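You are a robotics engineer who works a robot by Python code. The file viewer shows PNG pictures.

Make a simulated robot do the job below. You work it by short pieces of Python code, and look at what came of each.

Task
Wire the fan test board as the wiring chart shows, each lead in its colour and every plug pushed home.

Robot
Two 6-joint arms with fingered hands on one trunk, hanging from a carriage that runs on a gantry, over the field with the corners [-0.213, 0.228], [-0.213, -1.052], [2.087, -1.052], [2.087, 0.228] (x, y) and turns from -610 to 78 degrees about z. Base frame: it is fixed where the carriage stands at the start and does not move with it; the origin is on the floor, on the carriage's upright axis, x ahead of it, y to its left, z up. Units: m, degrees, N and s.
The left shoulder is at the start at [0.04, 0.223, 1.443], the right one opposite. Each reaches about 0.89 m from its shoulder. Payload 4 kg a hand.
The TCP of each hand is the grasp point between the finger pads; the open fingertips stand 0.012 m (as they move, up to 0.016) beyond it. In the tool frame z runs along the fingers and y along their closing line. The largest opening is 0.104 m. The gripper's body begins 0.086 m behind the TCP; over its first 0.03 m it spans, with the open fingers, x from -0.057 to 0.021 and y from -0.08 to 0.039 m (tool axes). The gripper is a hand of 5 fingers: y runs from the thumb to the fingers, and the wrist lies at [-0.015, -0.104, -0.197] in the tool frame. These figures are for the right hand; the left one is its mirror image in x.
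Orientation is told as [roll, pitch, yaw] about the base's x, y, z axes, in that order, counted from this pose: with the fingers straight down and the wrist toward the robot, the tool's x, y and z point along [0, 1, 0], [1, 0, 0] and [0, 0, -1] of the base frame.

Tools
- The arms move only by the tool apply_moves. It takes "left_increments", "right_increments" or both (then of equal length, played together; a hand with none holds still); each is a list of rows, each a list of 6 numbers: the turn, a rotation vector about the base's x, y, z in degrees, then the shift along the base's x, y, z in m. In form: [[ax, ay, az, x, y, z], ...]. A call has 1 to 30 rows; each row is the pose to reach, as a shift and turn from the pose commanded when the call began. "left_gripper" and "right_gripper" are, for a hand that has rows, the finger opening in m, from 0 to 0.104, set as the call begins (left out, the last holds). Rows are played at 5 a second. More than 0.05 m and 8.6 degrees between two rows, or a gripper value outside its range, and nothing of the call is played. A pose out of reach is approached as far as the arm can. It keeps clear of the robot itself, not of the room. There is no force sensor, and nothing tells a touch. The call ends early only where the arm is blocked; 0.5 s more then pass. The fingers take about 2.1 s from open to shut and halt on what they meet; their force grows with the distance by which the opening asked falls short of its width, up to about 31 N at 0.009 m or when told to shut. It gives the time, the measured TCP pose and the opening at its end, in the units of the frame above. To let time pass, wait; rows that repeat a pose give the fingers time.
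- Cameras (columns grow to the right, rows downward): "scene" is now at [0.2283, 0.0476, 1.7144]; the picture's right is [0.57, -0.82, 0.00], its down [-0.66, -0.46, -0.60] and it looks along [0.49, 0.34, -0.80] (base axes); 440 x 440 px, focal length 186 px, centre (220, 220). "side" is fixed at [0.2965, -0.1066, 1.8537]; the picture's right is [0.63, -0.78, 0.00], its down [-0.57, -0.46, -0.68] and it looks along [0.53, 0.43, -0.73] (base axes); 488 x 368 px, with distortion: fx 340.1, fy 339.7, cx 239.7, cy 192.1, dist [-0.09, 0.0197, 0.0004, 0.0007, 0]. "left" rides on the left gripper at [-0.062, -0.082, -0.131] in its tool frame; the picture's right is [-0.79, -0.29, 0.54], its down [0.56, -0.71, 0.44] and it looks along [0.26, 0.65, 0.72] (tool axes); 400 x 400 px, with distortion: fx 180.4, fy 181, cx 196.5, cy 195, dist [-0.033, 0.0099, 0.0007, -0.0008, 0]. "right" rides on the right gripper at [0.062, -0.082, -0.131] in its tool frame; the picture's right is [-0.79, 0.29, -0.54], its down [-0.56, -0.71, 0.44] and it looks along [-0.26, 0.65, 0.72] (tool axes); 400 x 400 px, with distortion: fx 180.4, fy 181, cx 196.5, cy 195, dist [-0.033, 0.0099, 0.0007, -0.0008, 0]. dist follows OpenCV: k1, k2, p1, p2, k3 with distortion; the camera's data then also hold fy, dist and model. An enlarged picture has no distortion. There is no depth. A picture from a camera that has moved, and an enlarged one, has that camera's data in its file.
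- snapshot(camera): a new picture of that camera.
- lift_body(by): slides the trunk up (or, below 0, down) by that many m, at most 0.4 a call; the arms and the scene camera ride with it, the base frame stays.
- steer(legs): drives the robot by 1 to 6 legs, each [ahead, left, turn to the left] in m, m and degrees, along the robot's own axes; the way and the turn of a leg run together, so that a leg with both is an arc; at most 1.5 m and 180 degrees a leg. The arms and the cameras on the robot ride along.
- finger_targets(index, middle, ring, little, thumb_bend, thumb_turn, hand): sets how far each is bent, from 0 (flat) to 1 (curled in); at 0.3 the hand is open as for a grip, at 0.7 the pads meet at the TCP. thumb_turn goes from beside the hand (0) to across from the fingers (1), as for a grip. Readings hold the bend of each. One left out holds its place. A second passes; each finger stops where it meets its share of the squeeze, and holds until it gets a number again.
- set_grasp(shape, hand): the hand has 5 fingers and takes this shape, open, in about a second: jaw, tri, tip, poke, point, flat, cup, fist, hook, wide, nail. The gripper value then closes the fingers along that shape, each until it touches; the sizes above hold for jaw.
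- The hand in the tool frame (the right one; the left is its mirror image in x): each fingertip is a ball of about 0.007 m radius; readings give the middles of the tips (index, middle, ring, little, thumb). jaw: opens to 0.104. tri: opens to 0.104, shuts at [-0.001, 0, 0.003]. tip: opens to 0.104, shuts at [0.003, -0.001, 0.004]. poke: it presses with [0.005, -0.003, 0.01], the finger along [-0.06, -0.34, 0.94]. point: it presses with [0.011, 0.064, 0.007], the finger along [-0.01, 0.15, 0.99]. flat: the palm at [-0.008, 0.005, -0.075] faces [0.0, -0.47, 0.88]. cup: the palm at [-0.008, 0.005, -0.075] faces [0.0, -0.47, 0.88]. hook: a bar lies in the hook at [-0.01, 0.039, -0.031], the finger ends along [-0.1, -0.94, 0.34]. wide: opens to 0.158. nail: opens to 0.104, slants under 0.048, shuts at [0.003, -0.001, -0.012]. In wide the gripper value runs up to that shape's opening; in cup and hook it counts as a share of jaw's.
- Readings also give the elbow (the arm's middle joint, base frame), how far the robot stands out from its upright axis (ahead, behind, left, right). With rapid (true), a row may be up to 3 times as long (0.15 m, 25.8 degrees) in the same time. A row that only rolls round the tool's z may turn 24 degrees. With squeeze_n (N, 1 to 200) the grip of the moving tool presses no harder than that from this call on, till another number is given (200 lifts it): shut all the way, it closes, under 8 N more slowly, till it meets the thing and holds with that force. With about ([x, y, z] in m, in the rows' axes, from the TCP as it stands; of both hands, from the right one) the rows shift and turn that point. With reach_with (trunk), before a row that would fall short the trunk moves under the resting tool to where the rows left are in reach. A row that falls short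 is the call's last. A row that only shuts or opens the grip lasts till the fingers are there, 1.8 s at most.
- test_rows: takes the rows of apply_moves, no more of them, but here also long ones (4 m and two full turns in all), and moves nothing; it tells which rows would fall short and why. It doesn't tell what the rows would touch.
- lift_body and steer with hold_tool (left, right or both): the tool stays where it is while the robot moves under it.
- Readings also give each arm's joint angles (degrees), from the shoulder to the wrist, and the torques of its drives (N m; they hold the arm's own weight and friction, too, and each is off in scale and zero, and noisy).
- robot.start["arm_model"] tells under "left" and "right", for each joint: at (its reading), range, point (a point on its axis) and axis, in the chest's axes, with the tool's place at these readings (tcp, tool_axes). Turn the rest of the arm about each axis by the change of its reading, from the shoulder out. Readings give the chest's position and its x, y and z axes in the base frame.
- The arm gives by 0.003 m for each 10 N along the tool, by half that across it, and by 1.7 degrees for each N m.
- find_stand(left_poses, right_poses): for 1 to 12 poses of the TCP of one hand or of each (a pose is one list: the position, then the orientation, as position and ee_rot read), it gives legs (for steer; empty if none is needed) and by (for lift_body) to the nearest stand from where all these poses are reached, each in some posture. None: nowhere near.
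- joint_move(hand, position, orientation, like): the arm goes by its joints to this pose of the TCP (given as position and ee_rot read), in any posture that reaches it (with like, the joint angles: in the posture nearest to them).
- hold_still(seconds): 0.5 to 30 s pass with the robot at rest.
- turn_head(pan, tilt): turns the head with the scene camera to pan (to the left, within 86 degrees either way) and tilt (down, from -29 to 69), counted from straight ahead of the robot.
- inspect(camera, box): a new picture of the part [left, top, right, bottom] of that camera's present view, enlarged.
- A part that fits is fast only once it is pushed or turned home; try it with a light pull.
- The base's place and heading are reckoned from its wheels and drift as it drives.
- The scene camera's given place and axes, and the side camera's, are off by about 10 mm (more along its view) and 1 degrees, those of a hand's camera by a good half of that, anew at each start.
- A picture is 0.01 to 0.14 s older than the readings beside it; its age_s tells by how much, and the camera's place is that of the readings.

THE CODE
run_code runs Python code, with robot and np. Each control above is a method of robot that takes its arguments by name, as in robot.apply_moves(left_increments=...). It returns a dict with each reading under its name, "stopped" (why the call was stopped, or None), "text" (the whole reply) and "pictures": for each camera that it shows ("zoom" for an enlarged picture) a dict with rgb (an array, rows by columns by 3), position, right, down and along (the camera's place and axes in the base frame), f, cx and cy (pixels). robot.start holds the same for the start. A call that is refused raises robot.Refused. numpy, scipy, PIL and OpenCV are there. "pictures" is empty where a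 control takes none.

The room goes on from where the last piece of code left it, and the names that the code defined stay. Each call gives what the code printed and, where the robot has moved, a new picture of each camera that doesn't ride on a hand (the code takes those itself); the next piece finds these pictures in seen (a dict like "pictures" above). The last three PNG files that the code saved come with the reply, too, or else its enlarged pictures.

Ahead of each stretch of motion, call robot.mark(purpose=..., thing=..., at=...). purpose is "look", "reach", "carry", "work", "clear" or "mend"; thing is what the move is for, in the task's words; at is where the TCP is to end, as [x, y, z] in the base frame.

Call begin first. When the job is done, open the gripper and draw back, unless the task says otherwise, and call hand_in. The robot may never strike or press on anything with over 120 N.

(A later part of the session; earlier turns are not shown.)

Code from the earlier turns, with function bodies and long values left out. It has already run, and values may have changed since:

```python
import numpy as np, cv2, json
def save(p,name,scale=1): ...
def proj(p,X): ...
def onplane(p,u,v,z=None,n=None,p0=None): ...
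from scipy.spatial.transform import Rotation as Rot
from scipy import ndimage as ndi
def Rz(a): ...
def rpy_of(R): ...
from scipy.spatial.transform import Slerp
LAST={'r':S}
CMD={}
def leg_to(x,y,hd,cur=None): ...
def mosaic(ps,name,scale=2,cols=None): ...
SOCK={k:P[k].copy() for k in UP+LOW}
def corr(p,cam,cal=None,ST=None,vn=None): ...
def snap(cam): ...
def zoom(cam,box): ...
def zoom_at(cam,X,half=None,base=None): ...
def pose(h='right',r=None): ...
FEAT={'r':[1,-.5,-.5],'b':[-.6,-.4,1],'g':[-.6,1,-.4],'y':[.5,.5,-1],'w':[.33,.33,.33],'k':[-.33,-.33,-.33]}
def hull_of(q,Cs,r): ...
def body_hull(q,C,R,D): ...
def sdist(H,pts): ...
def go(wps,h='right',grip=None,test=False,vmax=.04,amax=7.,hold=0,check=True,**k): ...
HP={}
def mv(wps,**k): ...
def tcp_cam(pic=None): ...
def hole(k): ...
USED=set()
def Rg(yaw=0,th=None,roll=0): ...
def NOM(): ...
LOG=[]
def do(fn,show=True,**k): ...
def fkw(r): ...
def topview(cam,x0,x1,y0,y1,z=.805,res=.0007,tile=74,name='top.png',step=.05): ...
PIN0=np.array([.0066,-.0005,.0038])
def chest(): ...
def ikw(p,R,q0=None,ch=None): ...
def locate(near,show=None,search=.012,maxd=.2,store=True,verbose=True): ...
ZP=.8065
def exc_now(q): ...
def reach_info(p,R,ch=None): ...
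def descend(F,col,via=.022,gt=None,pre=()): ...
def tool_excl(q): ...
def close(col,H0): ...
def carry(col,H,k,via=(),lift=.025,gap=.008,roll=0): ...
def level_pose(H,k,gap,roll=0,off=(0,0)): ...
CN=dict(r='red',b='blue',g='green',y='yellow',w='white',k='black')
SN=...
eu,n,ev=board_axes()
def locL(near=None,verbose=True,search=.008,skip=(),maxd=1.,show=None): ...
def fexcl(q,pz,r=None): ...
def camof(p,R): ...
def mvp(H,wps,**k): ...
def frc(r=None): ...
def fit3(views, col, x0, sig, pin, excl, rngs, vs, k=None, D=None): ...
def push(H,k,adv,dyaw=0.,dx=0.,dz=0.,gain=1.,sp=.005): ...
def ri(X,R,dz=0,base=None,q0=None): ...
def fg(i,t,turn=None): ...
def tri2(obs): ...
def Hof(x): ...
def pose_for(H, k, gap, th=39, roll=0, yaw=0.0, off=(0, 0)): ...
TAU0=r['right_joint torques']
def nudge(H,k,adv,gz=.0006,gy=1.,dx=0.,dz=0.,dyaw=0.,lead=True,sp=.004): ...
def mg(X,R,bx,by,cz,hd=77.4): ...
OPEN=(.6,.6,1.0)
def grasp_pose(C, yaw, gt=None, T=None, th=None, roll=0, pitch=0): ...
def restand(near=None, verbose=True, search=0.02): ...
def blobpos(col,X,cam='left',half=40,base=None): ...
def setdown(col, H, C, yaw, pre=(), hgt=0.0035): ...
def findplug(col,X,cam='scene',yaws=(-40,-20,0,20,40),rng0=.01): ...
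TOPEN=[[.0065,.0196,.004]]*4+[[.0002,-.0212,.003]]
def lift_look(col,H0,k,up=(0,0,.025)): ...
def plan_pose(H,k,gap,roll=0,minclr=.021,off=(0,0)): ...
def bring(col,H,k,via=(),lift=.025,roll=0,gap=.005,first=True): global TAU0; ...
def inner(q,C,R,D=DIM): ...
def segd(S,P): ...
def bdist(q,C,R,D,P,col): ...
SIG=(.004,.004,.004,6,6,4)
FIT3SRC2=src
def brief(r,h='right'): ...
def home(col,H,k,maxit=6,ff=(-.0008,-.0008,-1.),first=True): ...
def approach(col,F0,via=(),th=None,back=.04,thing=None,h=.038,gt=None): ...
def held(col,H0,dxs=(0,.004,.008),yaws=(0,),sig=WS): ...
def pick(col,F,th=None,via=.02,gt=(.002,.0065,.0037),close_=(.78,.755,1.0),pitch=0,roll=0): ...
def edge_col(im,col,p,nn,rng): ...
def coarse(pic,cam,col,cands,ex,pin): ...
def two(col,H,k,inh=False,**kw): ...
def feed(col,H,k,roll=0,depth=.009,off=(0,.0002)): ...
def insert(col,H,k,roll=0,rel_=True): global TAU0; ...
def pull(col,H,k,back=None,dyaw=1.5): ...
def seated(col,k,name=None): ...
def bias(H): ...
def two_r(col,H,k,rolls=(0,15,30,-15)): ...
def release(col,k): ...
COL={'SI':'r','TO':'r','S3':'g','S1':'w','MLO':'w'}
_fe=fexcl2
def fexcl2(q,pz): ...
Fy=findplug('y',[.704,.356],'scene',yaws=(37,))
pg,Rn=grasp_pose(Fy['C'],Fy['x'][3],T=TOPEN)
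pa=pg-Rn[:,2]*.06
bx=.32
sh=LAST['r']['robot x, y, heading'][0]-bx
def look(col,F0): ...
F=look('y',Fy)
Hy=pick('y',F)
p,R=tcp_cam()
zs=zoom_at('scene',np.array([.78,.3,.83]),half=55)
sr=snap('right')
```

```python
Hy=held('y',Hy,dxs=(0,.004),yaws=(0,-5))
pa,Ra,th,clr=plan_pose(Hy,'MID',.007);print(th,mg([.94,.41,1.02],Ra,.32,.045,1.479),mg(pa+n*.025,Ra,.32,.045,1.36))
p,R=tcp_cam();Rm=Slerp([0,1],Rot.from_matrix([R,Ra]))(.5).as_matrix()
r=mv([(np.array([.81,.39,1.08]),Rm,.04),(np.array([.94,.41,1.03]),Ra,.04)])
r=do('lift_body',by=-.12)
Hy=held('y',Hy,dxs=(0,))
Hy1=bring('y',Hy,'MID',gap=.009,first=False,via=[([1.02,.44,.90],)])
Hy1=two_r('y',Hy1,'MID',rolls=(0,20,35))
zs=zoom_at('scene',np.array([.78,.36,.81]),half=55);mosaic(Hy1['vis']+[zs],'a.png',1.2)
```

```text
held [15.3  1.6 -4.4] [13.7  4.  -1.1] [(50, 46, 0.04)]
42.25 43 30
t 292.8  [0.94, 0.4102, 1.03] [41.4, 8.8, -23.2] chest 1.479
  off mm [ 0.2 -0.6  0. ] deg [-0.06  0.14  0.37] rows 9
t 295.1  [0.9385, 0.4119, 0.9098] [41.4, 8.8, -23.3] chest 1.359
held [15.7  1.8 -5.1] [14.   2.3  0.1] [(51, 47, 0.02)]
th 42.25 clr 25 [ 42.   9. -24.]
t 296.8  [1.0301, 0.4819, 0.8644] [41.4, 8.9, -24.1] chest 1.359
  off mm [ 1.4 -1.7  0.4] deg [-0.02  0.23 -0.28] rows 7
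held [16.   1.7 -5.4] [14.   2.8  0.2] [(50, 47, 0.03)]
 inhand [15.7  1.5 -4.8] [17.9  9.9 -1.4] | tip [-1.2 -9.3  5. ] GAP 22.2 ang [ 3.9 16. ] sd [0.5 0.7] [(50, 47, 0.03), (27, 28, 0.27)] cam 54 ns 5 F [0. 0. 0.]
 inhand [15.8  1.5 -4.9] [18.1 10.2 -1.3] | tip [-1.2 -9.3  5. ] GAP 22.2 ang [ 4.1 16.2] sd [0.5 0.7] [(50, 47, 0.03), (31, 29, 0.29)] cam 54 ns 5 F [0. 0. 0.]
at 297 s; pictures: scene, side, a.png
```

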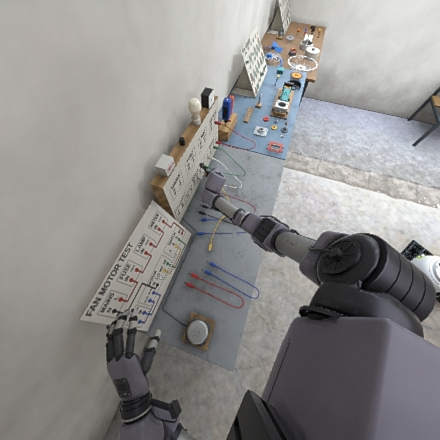

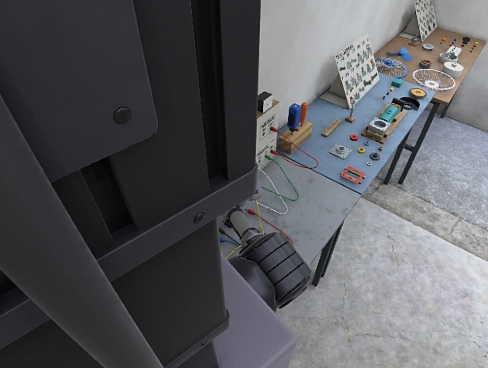

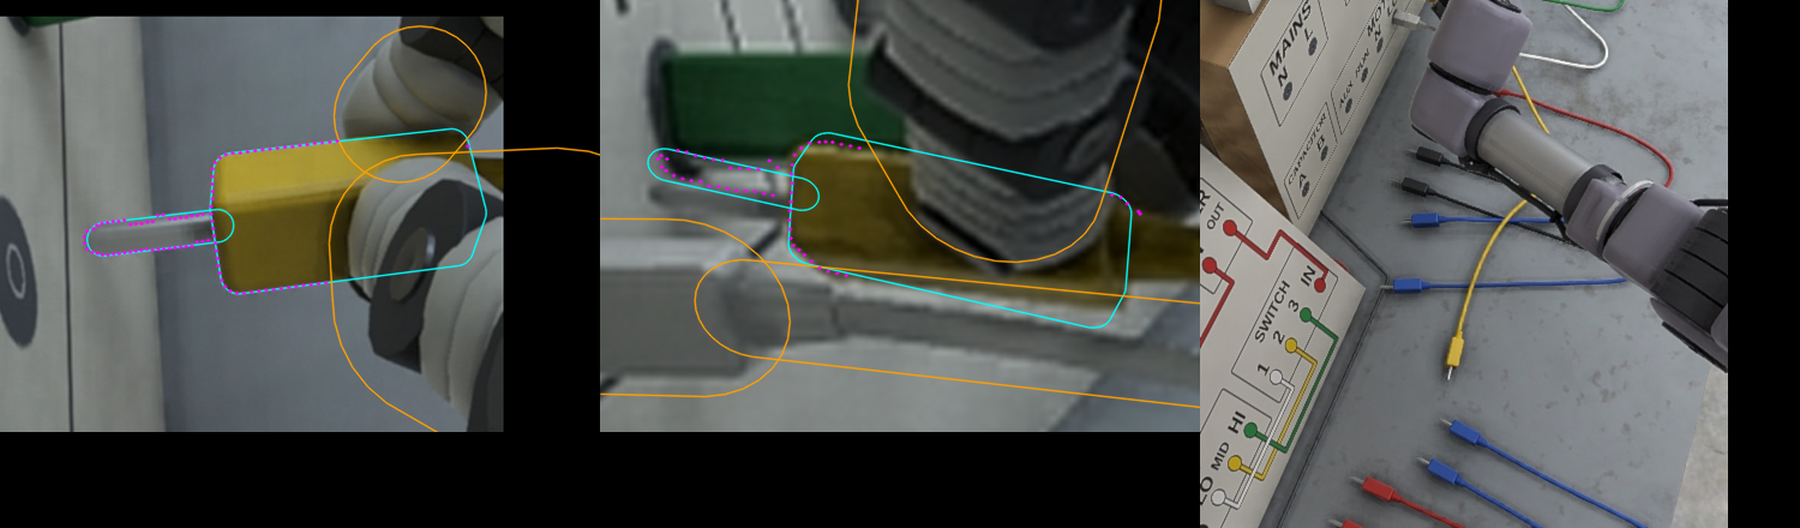

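```python
src=FIT3SRC2.replace("            if col=='w':\n","            if col=='w' or sc>3.5:\n")
assert src!=FIT3SRC2;exec(src);FIT3SRC3=src
def bdist(q,C,R,D,P,col):
    d=sdist(body_hull(q,C,R,D),P)
    if col=='w' or q['f']/((C-q['position'])@q['along'])>3.5:
        for S in inner(q,C,R,D)[:3 if col=='w' else 1]: e=segd(S,P);d=np.where(np.abs(e)<np.abs(d),e*.6,d)
    return d
def held(col,H0,dxs=(0,.004,.008),yaws=(0,),rolls=None):
    z=zoom('right',[140,199,207,266]);best=None;pz=tcp_cam(z);p,R=pz
    def run(x,rngs,sg=(.004,.004,.002,8,6,8)):
        G=Hof(x);F=fit3([(z,'right')],col,np.r_[p+R@G['C'],Rot.from_matrix(R@G['R']).as_euler('ZXY',degrees=True)],sg,True,lambda q:fexcl(q,pz),rngs,[.00002])
        F['h']=np.r_[NOM().T@(R.T@(F['C']-p)-PIN0),Rot.from_matrix(NOM().T@R.T@F['R']).as_euler('ZXY',degrees=True)];return F
    F=max([run(H0['x']+[dx,0,0,dy,0,0],(.004,.003,.002,.001,.0006)) for dx in dxs for dy in yaws],key=lambda F:F['score'])
    F=max([F]+[run(np.r_[F['h'][:5],ro],(.0015,.001,.001,.0006)) for ro in(rolls or(-18,0,18,34))],key=lambda F:F['score'])
    G=dict(C=R.T@(F['C']-p),R=R.T@F['R'],tip=R.T@(F['tip']-p),W=F,vis=F['vis'],z=z,pz=pz,x=F['h']);print('held',(G['x'][:3]*1000).round(1),G['x'][3:].round(1),F['rr']);return G
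def fexcl2(q,pz):
    ex=_fe(q,pz);c=q['position']
    if np.linalg.norm(c-pz[0])>.25:
        for k in USED:
            if SOCK[k][0]<pz[0][0]-.005 and SOCK[k][0]>pz[0][0]-.2 and abs(SOCK[k][2]-pz[0][2])<.06:
                h=hole(k);ex+=[hull_of(q,np.array([h-n*.005,h-n*.023]),.008),hull_of(q,np.array([h-n*.028,h-n*.04-ev*.001,h-n*.075-ev*.008]),np.array([.004,.003,.004]))]
    return ex
Hy=held('y',Hy,dxs=(0,));Hy1=two('y',Hy,'MID');mosaic([Hy['vis'][0]]+Hy1['vis'],'a.png',1.2)
```

```text
held [16.3  1.7 -5.5] [13.4  0.9 31.9] [(65, 45, 0.02)]
 inhand [15.9  1.5 -4.7] [13.5  1.2 31.7] | tip [ 1.2 -8.4  1.1] GAP 21.8 ang [-0.9  7.4] sd [0.4 0.5] [(65, 47, 0.05), (88, 29, 0.12)] cam 54 ns 5 F [0. 0. 0.]
at 297 s; pictures: a.png
```

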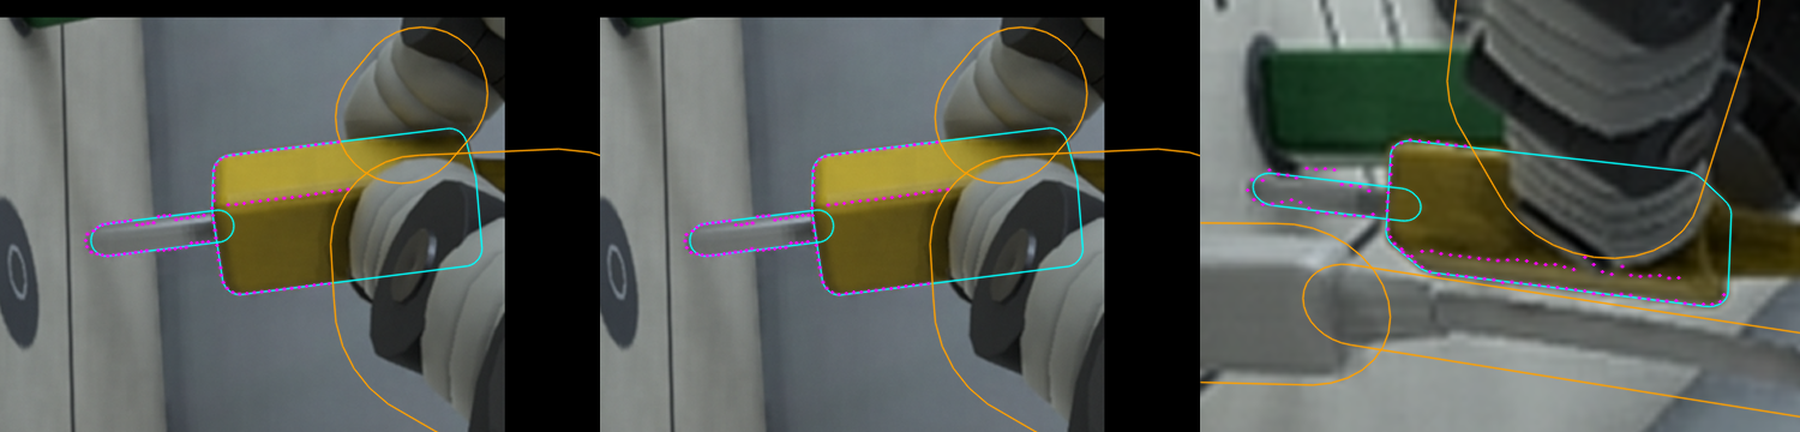

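```python
Hx,ok=insert('y',Hy1,'MID',rel_=False);print(ok,LAST['r']['right_bend'])
```

```text
t 298.6  [1.0282, 0.495, 0.8661] [41.0, 8.5, -23.4] chest 1.359
  off mm [-0.5 -4.6 -3.3] deg [-0.3  -0.04 -0.14] rows 8
 inhand [16.8  0.5 -5.5] [12.9 -6.2 32.3] | tip [0.1 3.9 0. ] GAP 9.6 ang [-0.8 -0.7] sd [0.6 0.5] [(67, 0, 0.05), (66, 0, 0.19)] cam 42 ns 5 F [-3.   1.7  2.6]
t 300.4  [1.0277, 0.504, 0.8667] [40.6, 8.3, -23.9] chest 1.358
  off mm [ 0.9 -8.6 -1. ] deg [-0.46  0.07 -0.34] rows 6
 inhand [18.8 -2.9 -4.7] [16.5 -4.7 30. ] | tip [-0.3  8.9 -0. ] GAP 4.6 ang [2.5 0.4] sd [0.8 0.5] [(54, 0, 0.06), (54, 0, 0.19)] cam 32 ns 3 F [-2.1  9.   1.2]
t 301.4  [1.0262, 0.5096, 0.8675] [40.8, 8.4, -26.1] chest 1.358
  off mm [-0.1 -1.1 -0.6] deg [ 0.08  0.11 -0.41] rows 4
 inhand [19.4 -3.  -4.7] [16.5 -5.1 30.3] | tip [-0.1 13.6  0.1] GAP -0.1 ang [0.3 0.4] sd [0.8 0.6] [(55, 0, 0.05), (41, 0, 0.12)] cam 24 ns 3 F [-1.6  9.2 -0.6]
t 302.1  [1.0254, 0.5101, 0.8668] [40.9, 8.4, -26.2] chest 1.358
  off mm [-1.  -5.1 -1.3] deg [-0.13  0.04 -0.36] rows 3
 inhand [19.7 -3.6 -4.5] [16.5 -5.  29.8] | tip [-0.  13.5  0. ] GAP -0.0 ang [0.1 0.3] sd [0.8 0.6] [(52, 0, 0.05), (39, 0, 0.11)] cam 21 ns 3 F [ 0.3 13.4 -2.5]
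t 303.4  [1.0266, 0.5067, 0.8685] [41.1, 8.8, -23.8] chest 1.359
  off mm [ 0.   9.9 -0. ] deg [0.39 0.37 0.71] rows 5
 inhand [19.  -1.2 -5.7] [12.6 -7.9 29.5] | tip [ 0.3 13.5 -0.4] GAP -0.0 ang [-1.6 -1.9] sd [0.8 0.6] [(56, 0, 0.05), (43, 0, 0.13)] cam 31 ns 3 F [-2.2 -3.7  4.2]
True [0.51, 1.0, 1.0, 1.0, 0.79, 1.0]
at 303 s; pictures: scene, side, a.png
```

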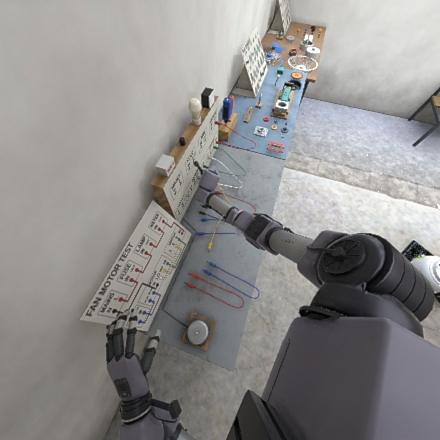

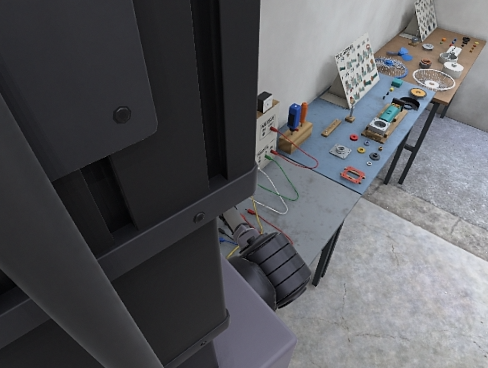

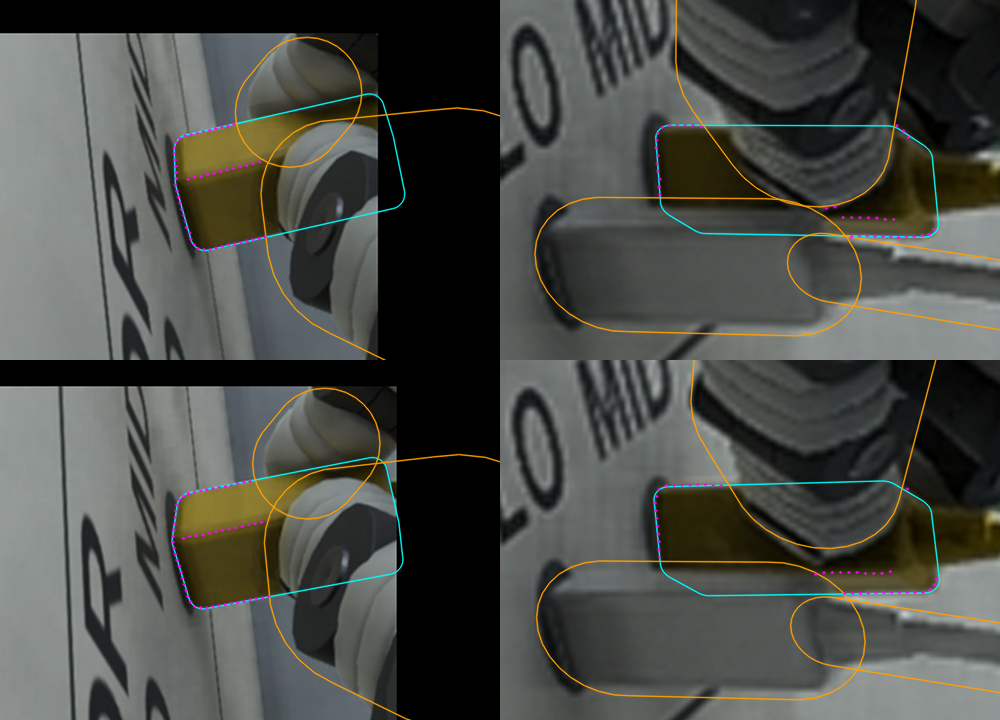

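```python
def release(col,k):
    robot.mark(purpose='clear',thing='%s lead, plug in %s'%(CN[col],SN[k]),at=(pose()[0]-pose()[1][:,2]*.05).round(3).tolist());USED.add(k);COL[k]=col
    b=LAST['r']['right_bend'];left=any(0<SOCK[k][0]-SOCK[j][0]<.06 and abs(SOCK[k][2]-SOCK[j][2])<.02 for j in USED)
    if b[0]>.605 and not left: return fg(*OPEN)
    return fg(round(min(.6,b[0]-.025),3),round(max(.6,b[4]-.075),3),1.)
release('y','MID')
Xy=onplane(corr(zs,'scene'),(1455-1200)/1.2,352/1.2,ZP);Fy=findplug('y',Xy,'scene',yaws=(60,75,90));c_,hd_=chest()
pg,Rn=grasp_pose(Fy['C'],Fy['x'][3],T=TOPEN);print(rpy_of(Rn).round(),mg(pg,Rn,*c_,hd_),ikw(pg,Rn,q0=np.array([0,20,85,30,-40,40.]))[0].round())
p,R=tcp_cam();pa=pg-Rn[:,2]*.04
CMD['right']=(p,R);print(go([(p-R[:,2]*.045+[.01,0,0],R,.02),(pa+[0.02,0,.03],Rn,.04),(pa,Rn,.02)],test=True))
mosaic([Fy['vis'][0]],'a.png',.6)
```

```text
t 304.6 [0.48, 1.0, 1.0, 1.0, 0.78, 1.0] [0.0093, 0.0337, 0.0052] [0.0053, 0.0051, -0.0017]
found [0.7012 0.3414 0.8065] [94.6  0.  -2.7] [(79, 0, 0.19)]
[35.  8. 84.] 44 [-14.  33. 100.  68. -55.  -0.]
('every row is in reach\nright fingertips at the last pose, as now bent (base frame): [[0.729, 0.379, 0.84], [0.778, 0.343, 0.887], [0.795, 0.338, 0.883], [0.811, 0.334, 0.878], [0.735, 0.35, 0.848]]', 22)
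at 305 s; pictures: scene, side, a.png
```

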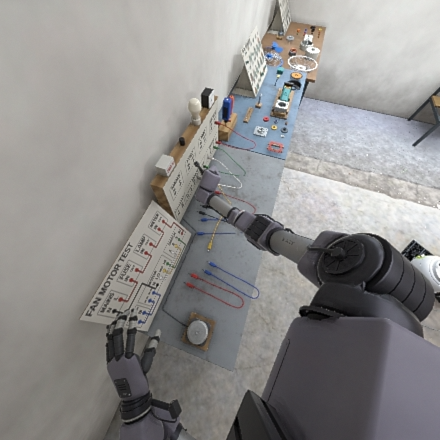

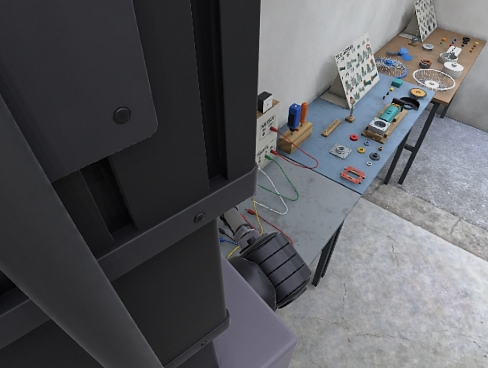

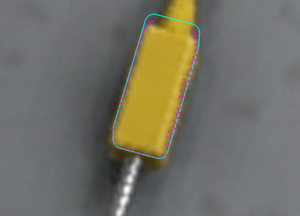

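```python
mosaic([Hx['z'],zoom('right',[140,199,207,266]),zoom_at('left',hole('MID'),half=20)],'a.png',1.3);print(LOG[-1][1])
```

```text
{'hand': 'right', 'index': 0.485, 'thumb_bend': 0.715, 'thumb_turn': 1.0}
at 305 s; pictures: a.png
```

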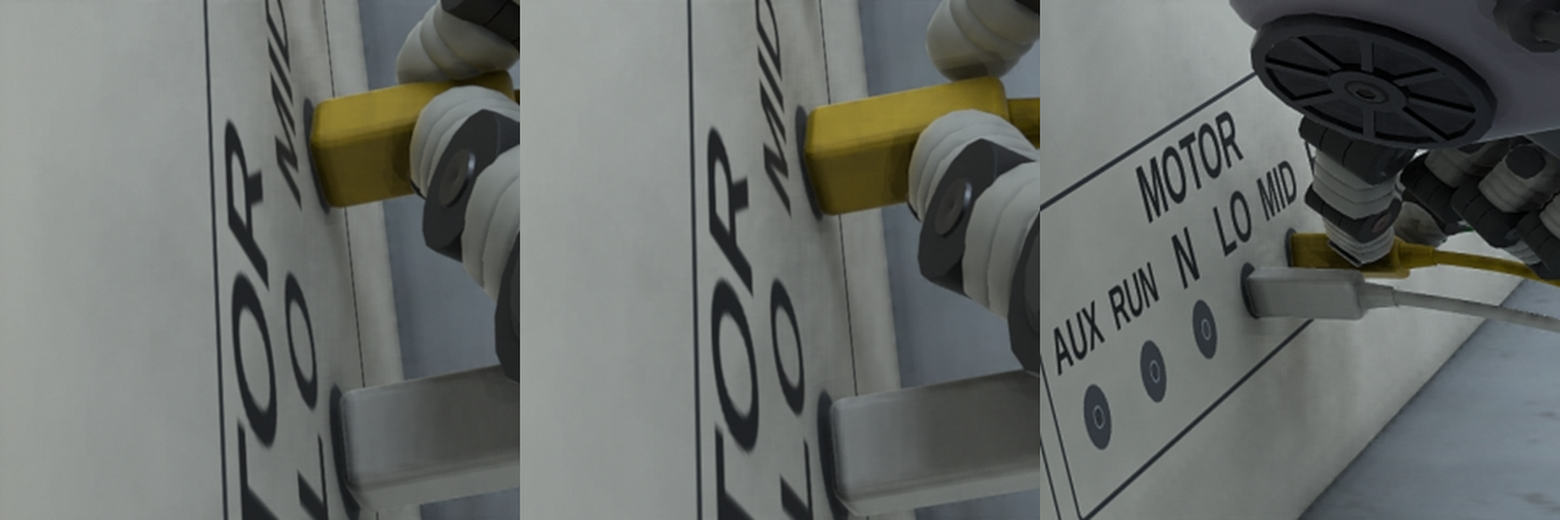

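```python
r=do('finger_targets',show=False,hand='right',thumb_bend=.68);print(r['right_bend'],r['right_fingertips'][0],r['right_fingertips'][4])
mosaic([zoom('right',[140,199,207,266])],'a.png',1.)
```

```text
[0.48, 1.0, 1.0, 1.0, 0.64, 1.0] [0.0098, 0.0353, 0.0042] [-0.0002, -0.0094, 0.0017]
at 306 s; pictures: scene, side, a.png
```

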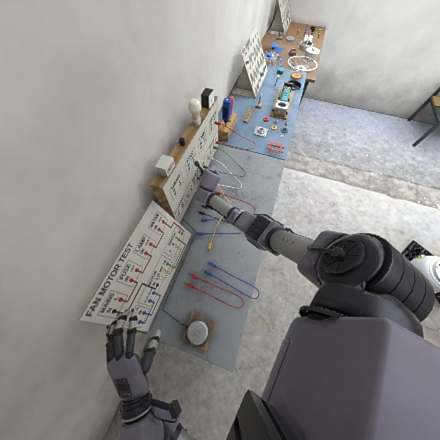

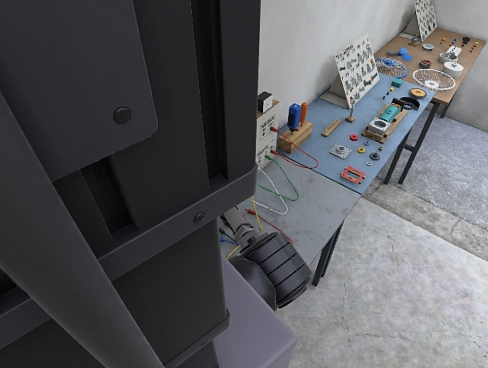

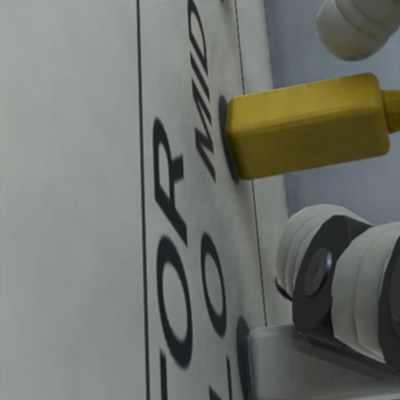

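```python
def release(col,k):
    robot.mark(purpose='clear',thing='%s lead, plug in %s'%(CN[col],SN[k]),at=(pose()[0]-pose()[1][:,2]*.05).round(3).tolist());USED.add(k);COL[k]=col
    b=LAST['r']['right_bend'];left=any(0<SOCK[k][0]-SOCK[j][0]<.06 and abs(SOCK[k][2]-SOCK[j][2])<.02 for j in USED)
    if b[0]>.605 and not left: return fg(*OPEN)
    return fg(round(min(.6,b[0]-.025),3),.675 if b[4]>.75 else .635,1.)
F=approach('y',Fy,thing='yellow lead, other plug',back=.045,via=[[.76,.345,.885]])
fg(*OPEN)
mosaic([F['vis'][0],snap('right'),zoom_at('left',hole('MID'),half=20)],'a.png',1.1)
```

```text
t 310.8  [0.7336, 0.3411, 0.8402] [35.3, 7.4, 84.1] chest 1.359
  off mm [-1.2 -2.6 -3.1] deg [ 0.2  -0.02  0.02] rows 22
plug [0.699  0.3431 0.8048] [94.  -0.6 -0.6] [(119, 0, 0.03)]
t 311.6 [0.6, 1.0, 1.0, 1.0, 0.6, 1.0] [0.0071, 0.0202, 0.004] [-0.0003, -0.0197, 0.0027]
at 312 s; pictures: scene, side, a.png
```

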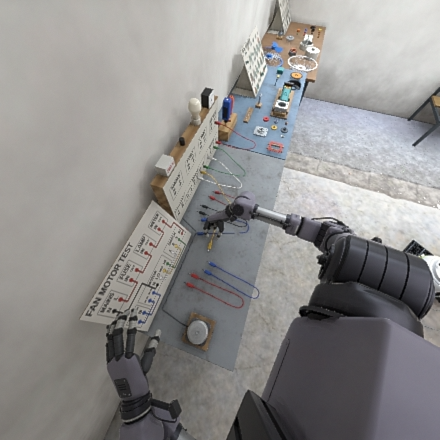

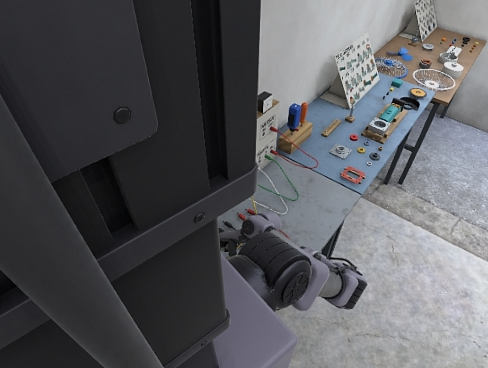

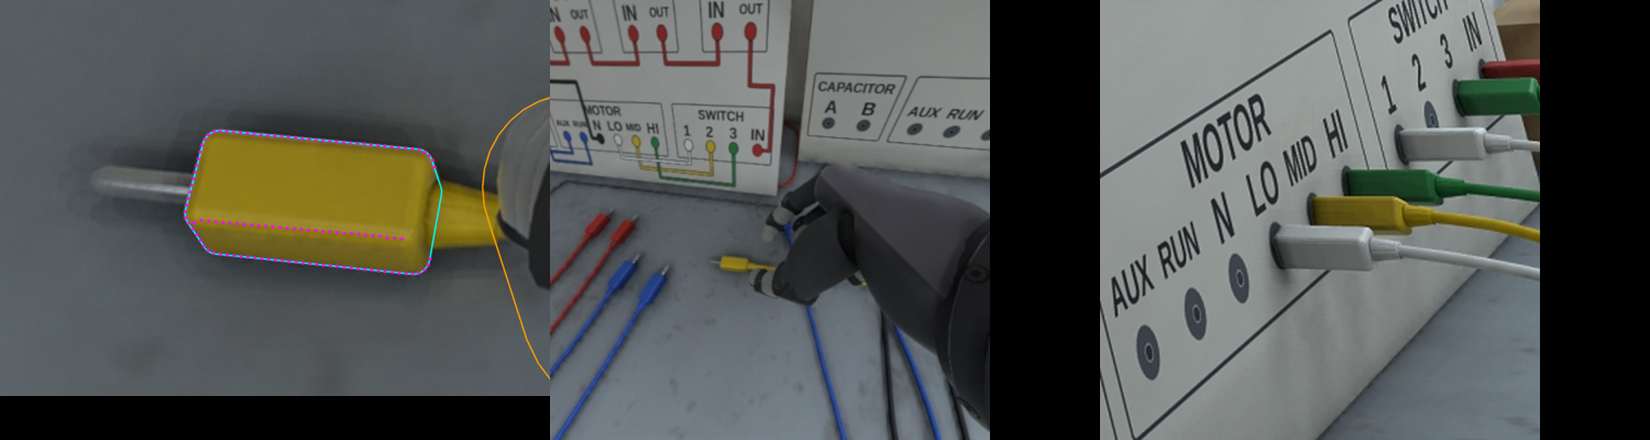

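```python
F=look('y',F)
Hy=pick('y',F,th=33,gt=(.001,.0075,.0047),close_=(.78,.74,1.))
robot.mark(purpose='carry',thing='yellow lead, plug to SWITCH 2',at=(hole('S2')-n*.04).round(3).tolist())
p,R=tcp_cam();pa,Ra,th,clr=plan_pose(Hy,'S2',.007);sl_=Slerp([0,1],Rot.from_matrix([R,Ra]))
r=mv([(p+[0,0,.03],R,.018),(np.array([.78,.33,.93]),sl_(.35).as_matrix(),.04),(np.array([.96,.39,1.0]),Ra,.04)])
r=do('steer',legs=[leg_to(.48,.045,77.4)]);restand()
Hy=held('y',Hy,dxs=(0,.004))
zs=zoom_at('scene',np.array([.92,.33,.83]),half=65);mosaic([Hy['vis'][0],zs,snap('left')],'a.png',1.2)
```

```text
plug [0.699  0.3435 0.8047] [94.  -0.6 -0.4] [(119, 0, 0.03)]
t 312.9  [0.7087, 0.3423, 0.8117] [32.3, 7.1, 83.0] chest 1.359
  off mm [-2.1 -0.6  0.2] deg [-0.07 -0.02 -0.13] rows 4
open [ 0.7  5.2 -7. ] [ 0.2  3.1 -0.3] [(119, 43, 0.03)]
t 314.0 [0.65, 1.0, 1.0, 1.0, 0.7, 1.0] [0.0068, 0.0146, 0.0037] [-0.0004, -0.0049, 0.0027]
held [ 5.5  3.4 -7.2] [ 8.2  3.4 -5.4] [(67, 45, 0.02)]
t 318.0  [0.9593, 0.3897, 0.9972] [36.4, 8.1, -18.4] chest 1.359
  off mm [-0.5 -1.2 -2.8] deg [-0.29  0.34  0.16] rows 18
t 319.9  [1.1162, 0.3833, 0.9975] [36.3, 8.1, -18.4] chest 1.359
stand 6 [-1.  1.] -0.11 n 12 13 cost 3.5 [ 0.9  0.7 -0.2] [-0.6  0.  -0.4]
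held [  8.    4.5 -12.1] [8.  3.5 2.1] [(68, 45, 0.03)]
at 320 s; pictures: scene, side, a.png
```

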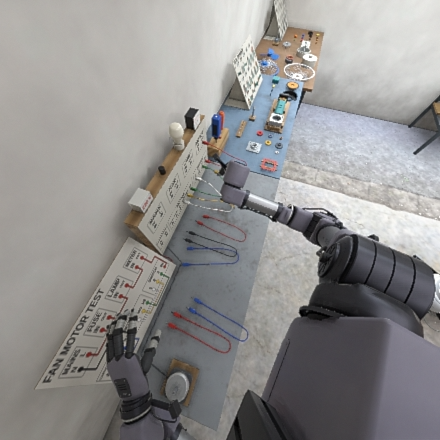

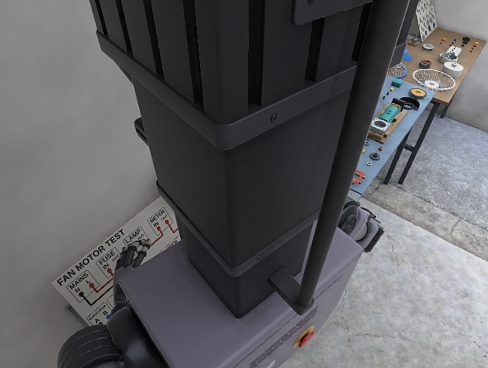

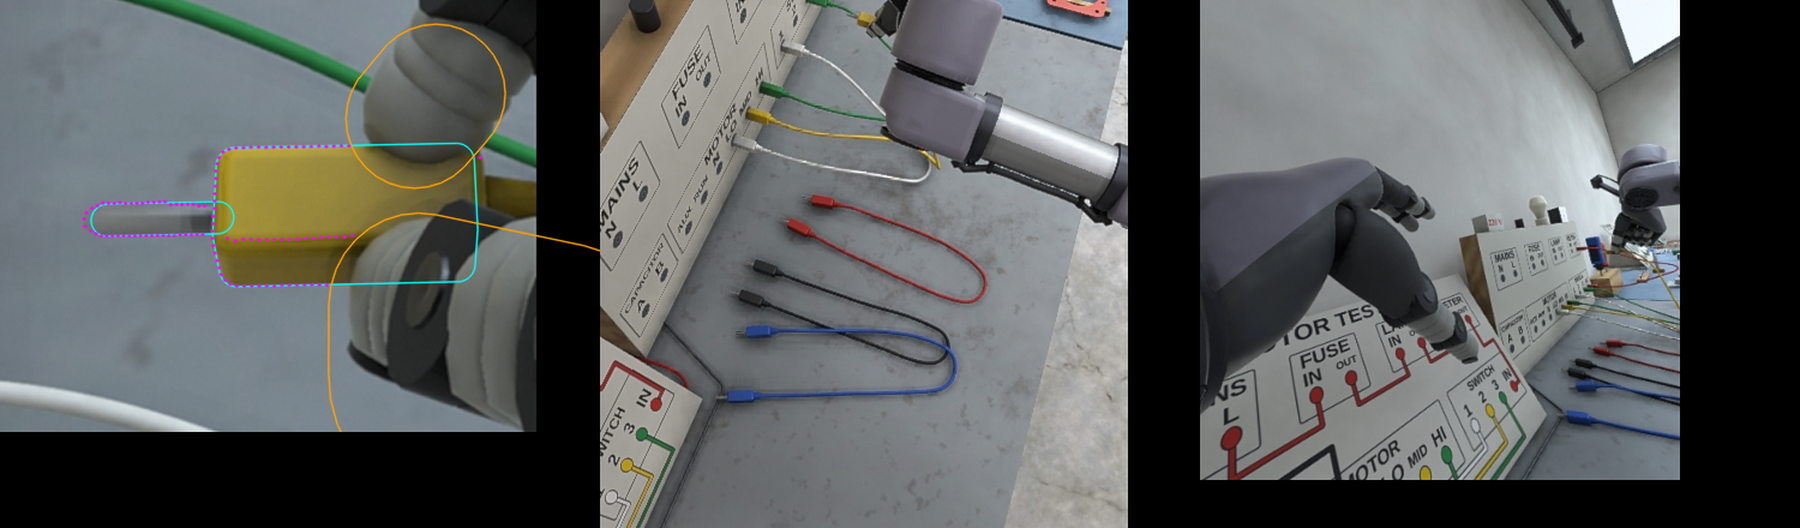

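```python
Hp=Hof([.006,.0035,-.0078,8,3.5,-4])
def bring(col,H,k,via=(),lift=.025,roll=0,gap=.007,first=True):
    p,R=tcp_cam();pa,Ra,th,clr=plan_pose(H,k,gap,roll);print('th',th,'clr %.0f'%(clr*1000),rpy_of(Ra).round())
    robot.mark(purpose='carry',thing='%s lead, plug to %s'%(CN[col],SN[k]),at=pa.round(3).tolist())
    r=mv(([(p+[0,0,lift],R,.018)] if first else [])+[(np.array(v[0]),v[1] if len(v)>1 else Ra,.04) for v in via]+[(pa-n*.018+ev*.006,Ra,.04),(pa,Ra,.012)])
    global TAU0;TAU0=r['right_joint torques'];Hn=held(col,H,dxs=(0,.004));G=two(col,Hn,k)
    if max(x[2] or 9 for x in G['W']['rr'])>.15 or G['W']['rr'][0][2]>.06: G=two_r(col,G,k,rolls=(0,8,-8,25,-25))
    return G
Hy1=bring('y',Hp,'S2',first=False,via=[([1.18,.44,.92],)])
mosaic(Hy1['vis'],'a.png',1.3)
```

```text
th 37.25 clr 25 [ 37.   8. -18.]
t 323.1  [1.1904, 0.4798, 0.8686] [36.3, 8.2, -18.5] chest 1.359
  off mm [-1.7 -0.2 -0.6] deg [-0.1   0.43 -0.15] rows 8
held [ 6.1  3.4 -7.7] [ 8.3  4.3 -3.9] [(67, 43, 0.02)]
 inhand [ 6.   3.3 -7.4] [ 7.9  3.5 -3.6] | tip [-1.2 -4.6  1.7] GAP 18.0 ang [-0.2  4.7] sd [0.4 0.5] [(67, 44, 0.02), (52, 28, 0.06)] cam 50 ns 2 F [0. 0. 0.]
at 323 s; pictures: scene, side, a.png
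```

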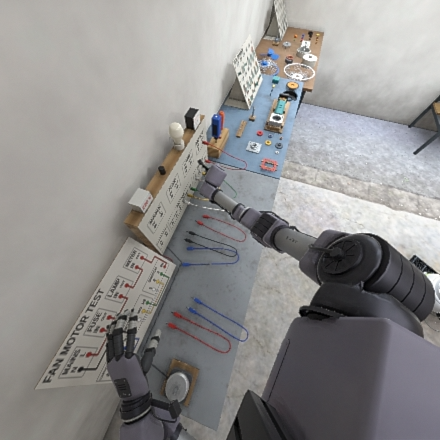

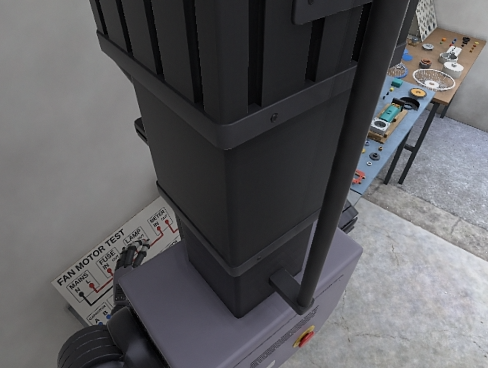

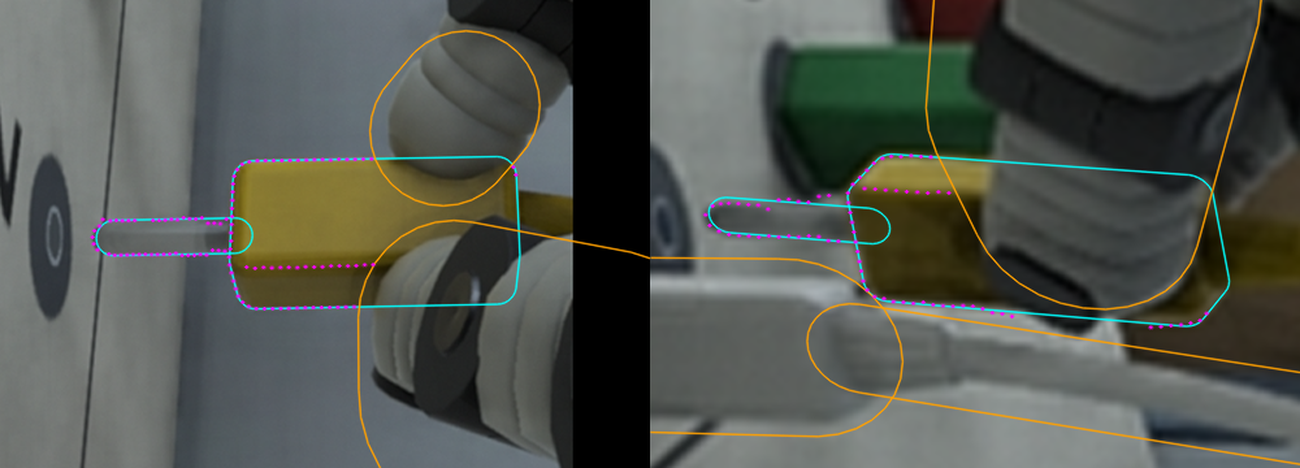

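```python
def insert(col,H,k,roll=0,rel_=True):
    if np.hypot(H['d'][0],H['d'][2])>.005 or abs(H['ang'][0])>4:
        p1,R1,th,clr=plan_pose(H,k,.003,roll);r=mvp(H,[(p1,R1,.008)]);global TAU0;TAU0=r['right_joint torques'];H=two(col,H,k)
    H=feed(col,H,k,roll);V=list(H['vis'])
    if H['gap']>.0122: print('NOT IN');mosaic(V,'a.png',1.3);return H,False
    H=home(col,H,k);V=list(H['vis'])
    if H['gap']>.0007: print('NOT HOME');mosaic(V,'a.png',1.3);return H,False
    if frc()[1]<8 or (frc()[1]<10 and H['gap']>.00025):
        r=nudge(H,k,.003,gy=0,gz=0,lead=False,sp=.003);H=two(col,H,k,inh=True,sig=SIG);V=list(H['vis'])
    H2=pull(col,H,k);mosaic(V+H2['vis'],'a.png',.9,4);ok=H2['gap']<(.0013 if col in'wk' else .0008)
    if ok and rel_: release(col,k)
    return H2,ok
Hx,ok=insert('y',Hy1,'S2');print(ok,LAST['r']['right_bend'])
_=topview('scene',.7,1.2,.14,.53,res=.0006,name='b.png')
```

```text
t 324.7  [1.1922, 0.4898, 0.8692] [36.6, 7.6, -18.4] chest 1.359
  off mm [ 0.  -4.4 -3.2] deg [-0.01 -0.23 -0.24] rows 7
 inhand [ 6.3  2.7 -7.9] [8.1 0.1 0.8] | tip [0.1 3.8 0.2] GAP 9.7 ang [0.1 1.4] sd [0.7 0.5] [(64, 0, 0.09), (37, 0, 0.12)] cam 42 ns 2 F [-0.6  2.5  0.2]
t 326.3  [1.1912, 0.5006, 0.8702] [36.1, 7.4, -19.6] chest 1.358
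  off mm [ 0.6 -6.4 -0.8] deg [-0.6  -0.1  -0.11] rows 6
 inhand [ 7.   1.3 -8.2] [11.3 -0.2 -0.5] | tip [-0.4 13.9  0.1] GAP -0.4 ang [2.2 0.6] sd [0.9 0.7] [(63, 0, 0.14), (31, 0, 0.07)] cam 28 ns 1 F [-1.1  9.  -1. ]
t 327.3  [1.19, 0.4994, 0.8714] [36.5, 7.7, -17.8] chest 1.359
  off mm [-2.4  7.6 -1.1] deg [0.38 0.16 0.1 ] rows 4
 inhand [ 7.2  3.4 -9.3] [ 6.7 -2.   1.6] | tip [ 0.2 13.8 -0.1] GAP -0.3 ang [-0.6 -0.8] sd [0.8 0.6] [(67, 0, 0.11), (38, 0, 0.13)] cam 35 ns 1 F [-1.5 -3.4  3.6]
t 328.5 [0.6, 1.0, 1.0, 1.0, 0.63, 1.0] [0.0067, 0.0199, 0.0041] [0.0007, -0.0167, 0.0035]
True [0.6, 1.0, 1.0, 1.0, 0.63, 1.0]
at 328 s; pictures: scene, side, a.png, b.png
```

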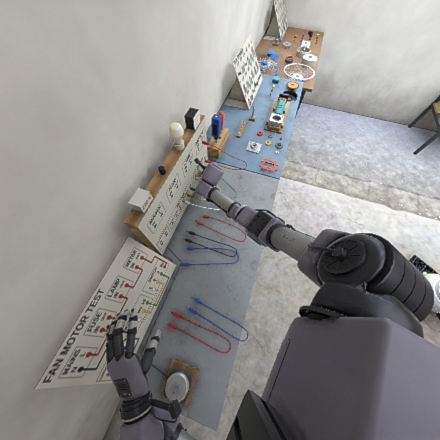

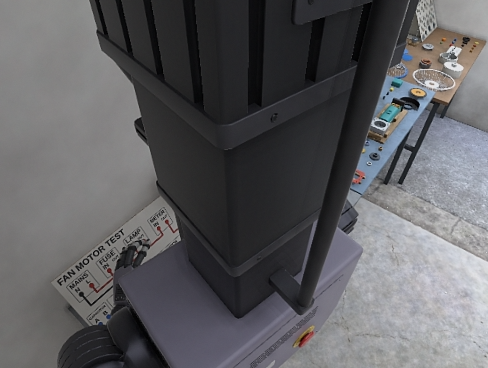

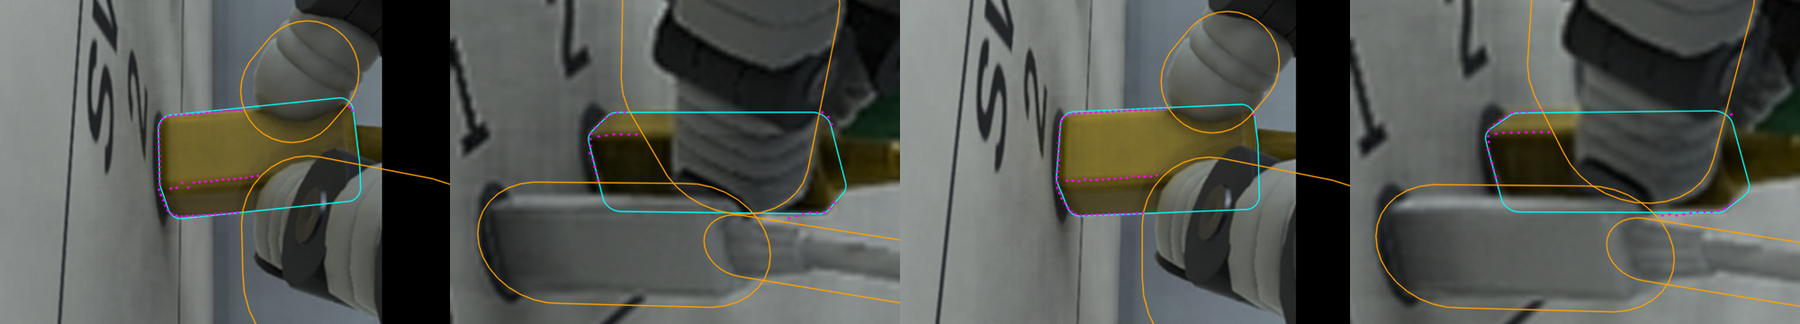

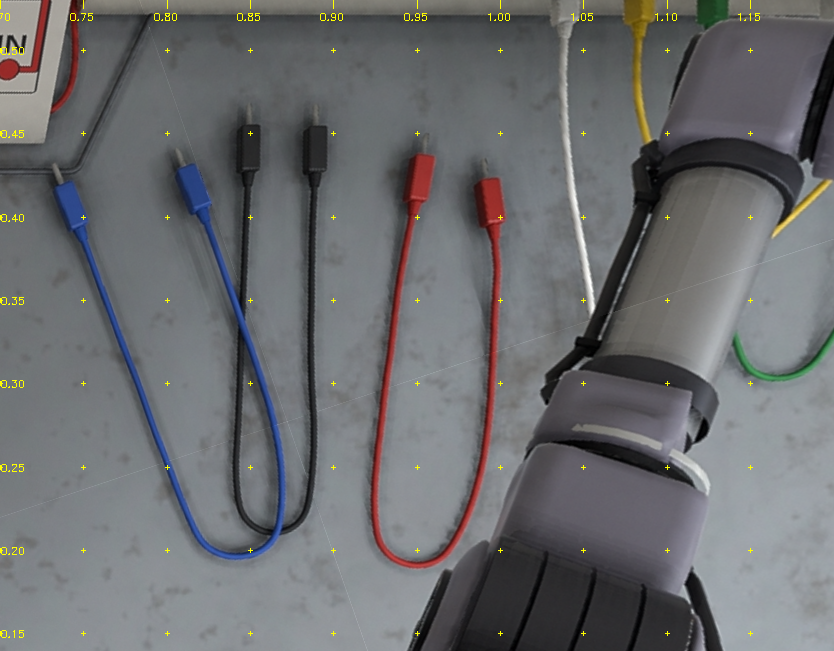

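```python
zs=zoom_at('scene',np.array([1.01,.42,.82]));zl=zoom_at('left',np.array([1.01,.42,.83]))
def ridge(pic,cam,col,pts):
    q=corr(pic,cam);im=np.asarray(pic['rgb']).astype(float);Fm=ndi.gaussian_filter(im@np.array(FEAT[col]),1.);uv=proj(q,pts)-.5
    return ndi.map_coordinates(Fm,[uv[:,1],uv[:,0]],order=1,mode='nearest')
for y in(.46,.43,.41,.39,.37):
    G=np.array([[x,y,z] for x in np.arange(1.0,1.045,.001) for z in np.arange(.803,.87,.001)]);a=ridge(zs,'scene','w',G);b=ridge(zl,'left','w',G);s=(a-np.median(a))/a.std()+(b-np.median(b))/b.std();print(y,G[s.argmax()].round(3),s.max().round(1))
Fr=findplug('r',[.994,.41],'left',yaws=(0,10))
mosaic([zs,zl],'a.png',1.4)
```

```text
0.46 [1.008 0.46  0.861] 7.5
0.43 [1.015 0.43  0.852] 7.6
0.41 [1.021 0.41  0.845] 7.1
0.39 [1.028 0.39  0.838] 7.2
0.37 [1.037 0.37  0.83 ] 6.4
found [0.9968 0.4129 0.8068] [ 9.4 -4.3  3.3] [(146, 0, 0.06)]
at 328 s; pictures: a.png
```

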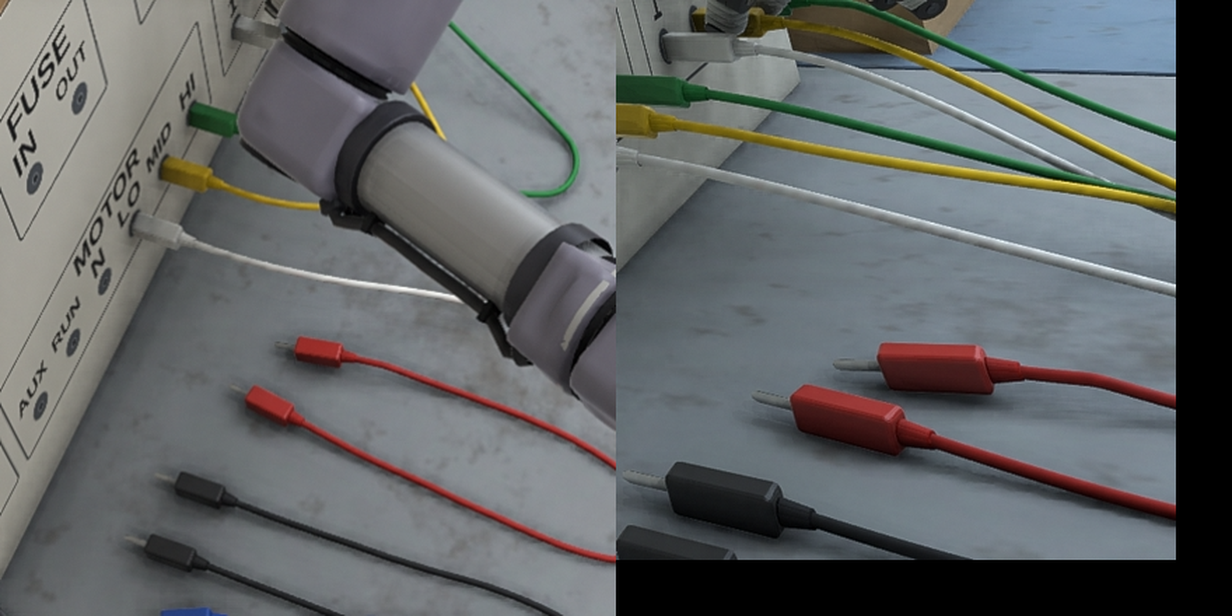

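```python
def approach(col,F0,via=(),th=None,back=.04,thing=None,h=.038,gt=None,side=0.):
    pg,Rn=grasp_pose(F0['C'],F0['x'][3],T=TOPEN,th=th,gt=gt);pa=pg-Rn[:,2]*h+Rz(F0['x'][3])@[side,0,0];p,R=tcp_cam()
    robot.mark(purpose='reach',thing=thing or '%s lead, plug'%CN[col],at=pg.round(3).tolist())
    r=mv(([(p-R[:,2]*back+[.004,0,0],R,.02)] if back else [])+[(np.array(v),Rn,.04) for v in via]+[(pa-Rn[:,2]*.015+[0,0,.008],Rn,.04),(pa,Rn,.02)])
    x=F0['x'].copy();x[4:]=0;return look(col,dict(C=F0['C'],x=x))
def pick(col,F,th=None,via=.02,gt=(.001,.0075,.0047),close_=(.78,.74,1.0),pitch=0,roll=0,side=0.):
    pg,Rn=grasp_pose(F['C'],F['x'][3],gt,th=th,pitch=pitch,roll=roll);sd=Rz(F['x'][3])@[side,0,0]
    r=mv(([(pg-Rn[:,2]*.024+sd,Rn,.02),(pg-Rn[:,2]*.017,Rn,.009)] if side else [(pg-Rn[:,2]*via,Rn,.03)])+[(pg,Rn,.012)])
    z=zoom('right',[140,199,207,266]);pz=tcp_cam(z);p,R=pz
    G=fit3([(z,'right')],col,F['x'],(.004,.004,.0008,8,2,2),True,lambda q:fexcl(q,pz)[:1],(.004,.003,.002,.001,.0006),[.00002])
    H0=dict(x=np.r_[NOM().T@(R.T@(G['C']-p)-PIN0),Rot.from_matrix(NOM().T@R.T@G['R']).as_euler('ZXY',degrees=True)],vis=G['vis']);print('open',(H0['x'][:3]*1000).round(1),H0['x'][3:].round(1),G['rr'])
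    if abs(H0['x'][0])>.007 or G['rr'][0][2]>.1: mosaic([G['vis'][0],snap('right')],'a.png',1.2);raise RuntimeError('plug not between the fingers')
    r=fg(*close_);return held(col,H0,dxs=(.002,.006,.011),yaws=(4,10))
F=approach('r',Fr,thing='red lead, right plug',via=[[1.08,.42,.925],[.99,.385,.895]],side=-.013,h=.045)
mosaic([F['vis'][0],snap('right'),zoom_at('left',np.array([1.0,.40,.84]))],'a.png',1.2)
```

```text
t 331.3  [0.9875, 0.3717, 0.8463] [35.2, 7.7, -1.2] chest 1.359
  off mm [-2.  -1.6 -3. ] deg [-0.09  0.1  -0.14] rows 12
plug [0.993  0.4094 0.806 ] [ 6.5 -2.6  0.1] [(114, 0, 0.03)]
at 331 s; pictures: scene, side, a.png
```

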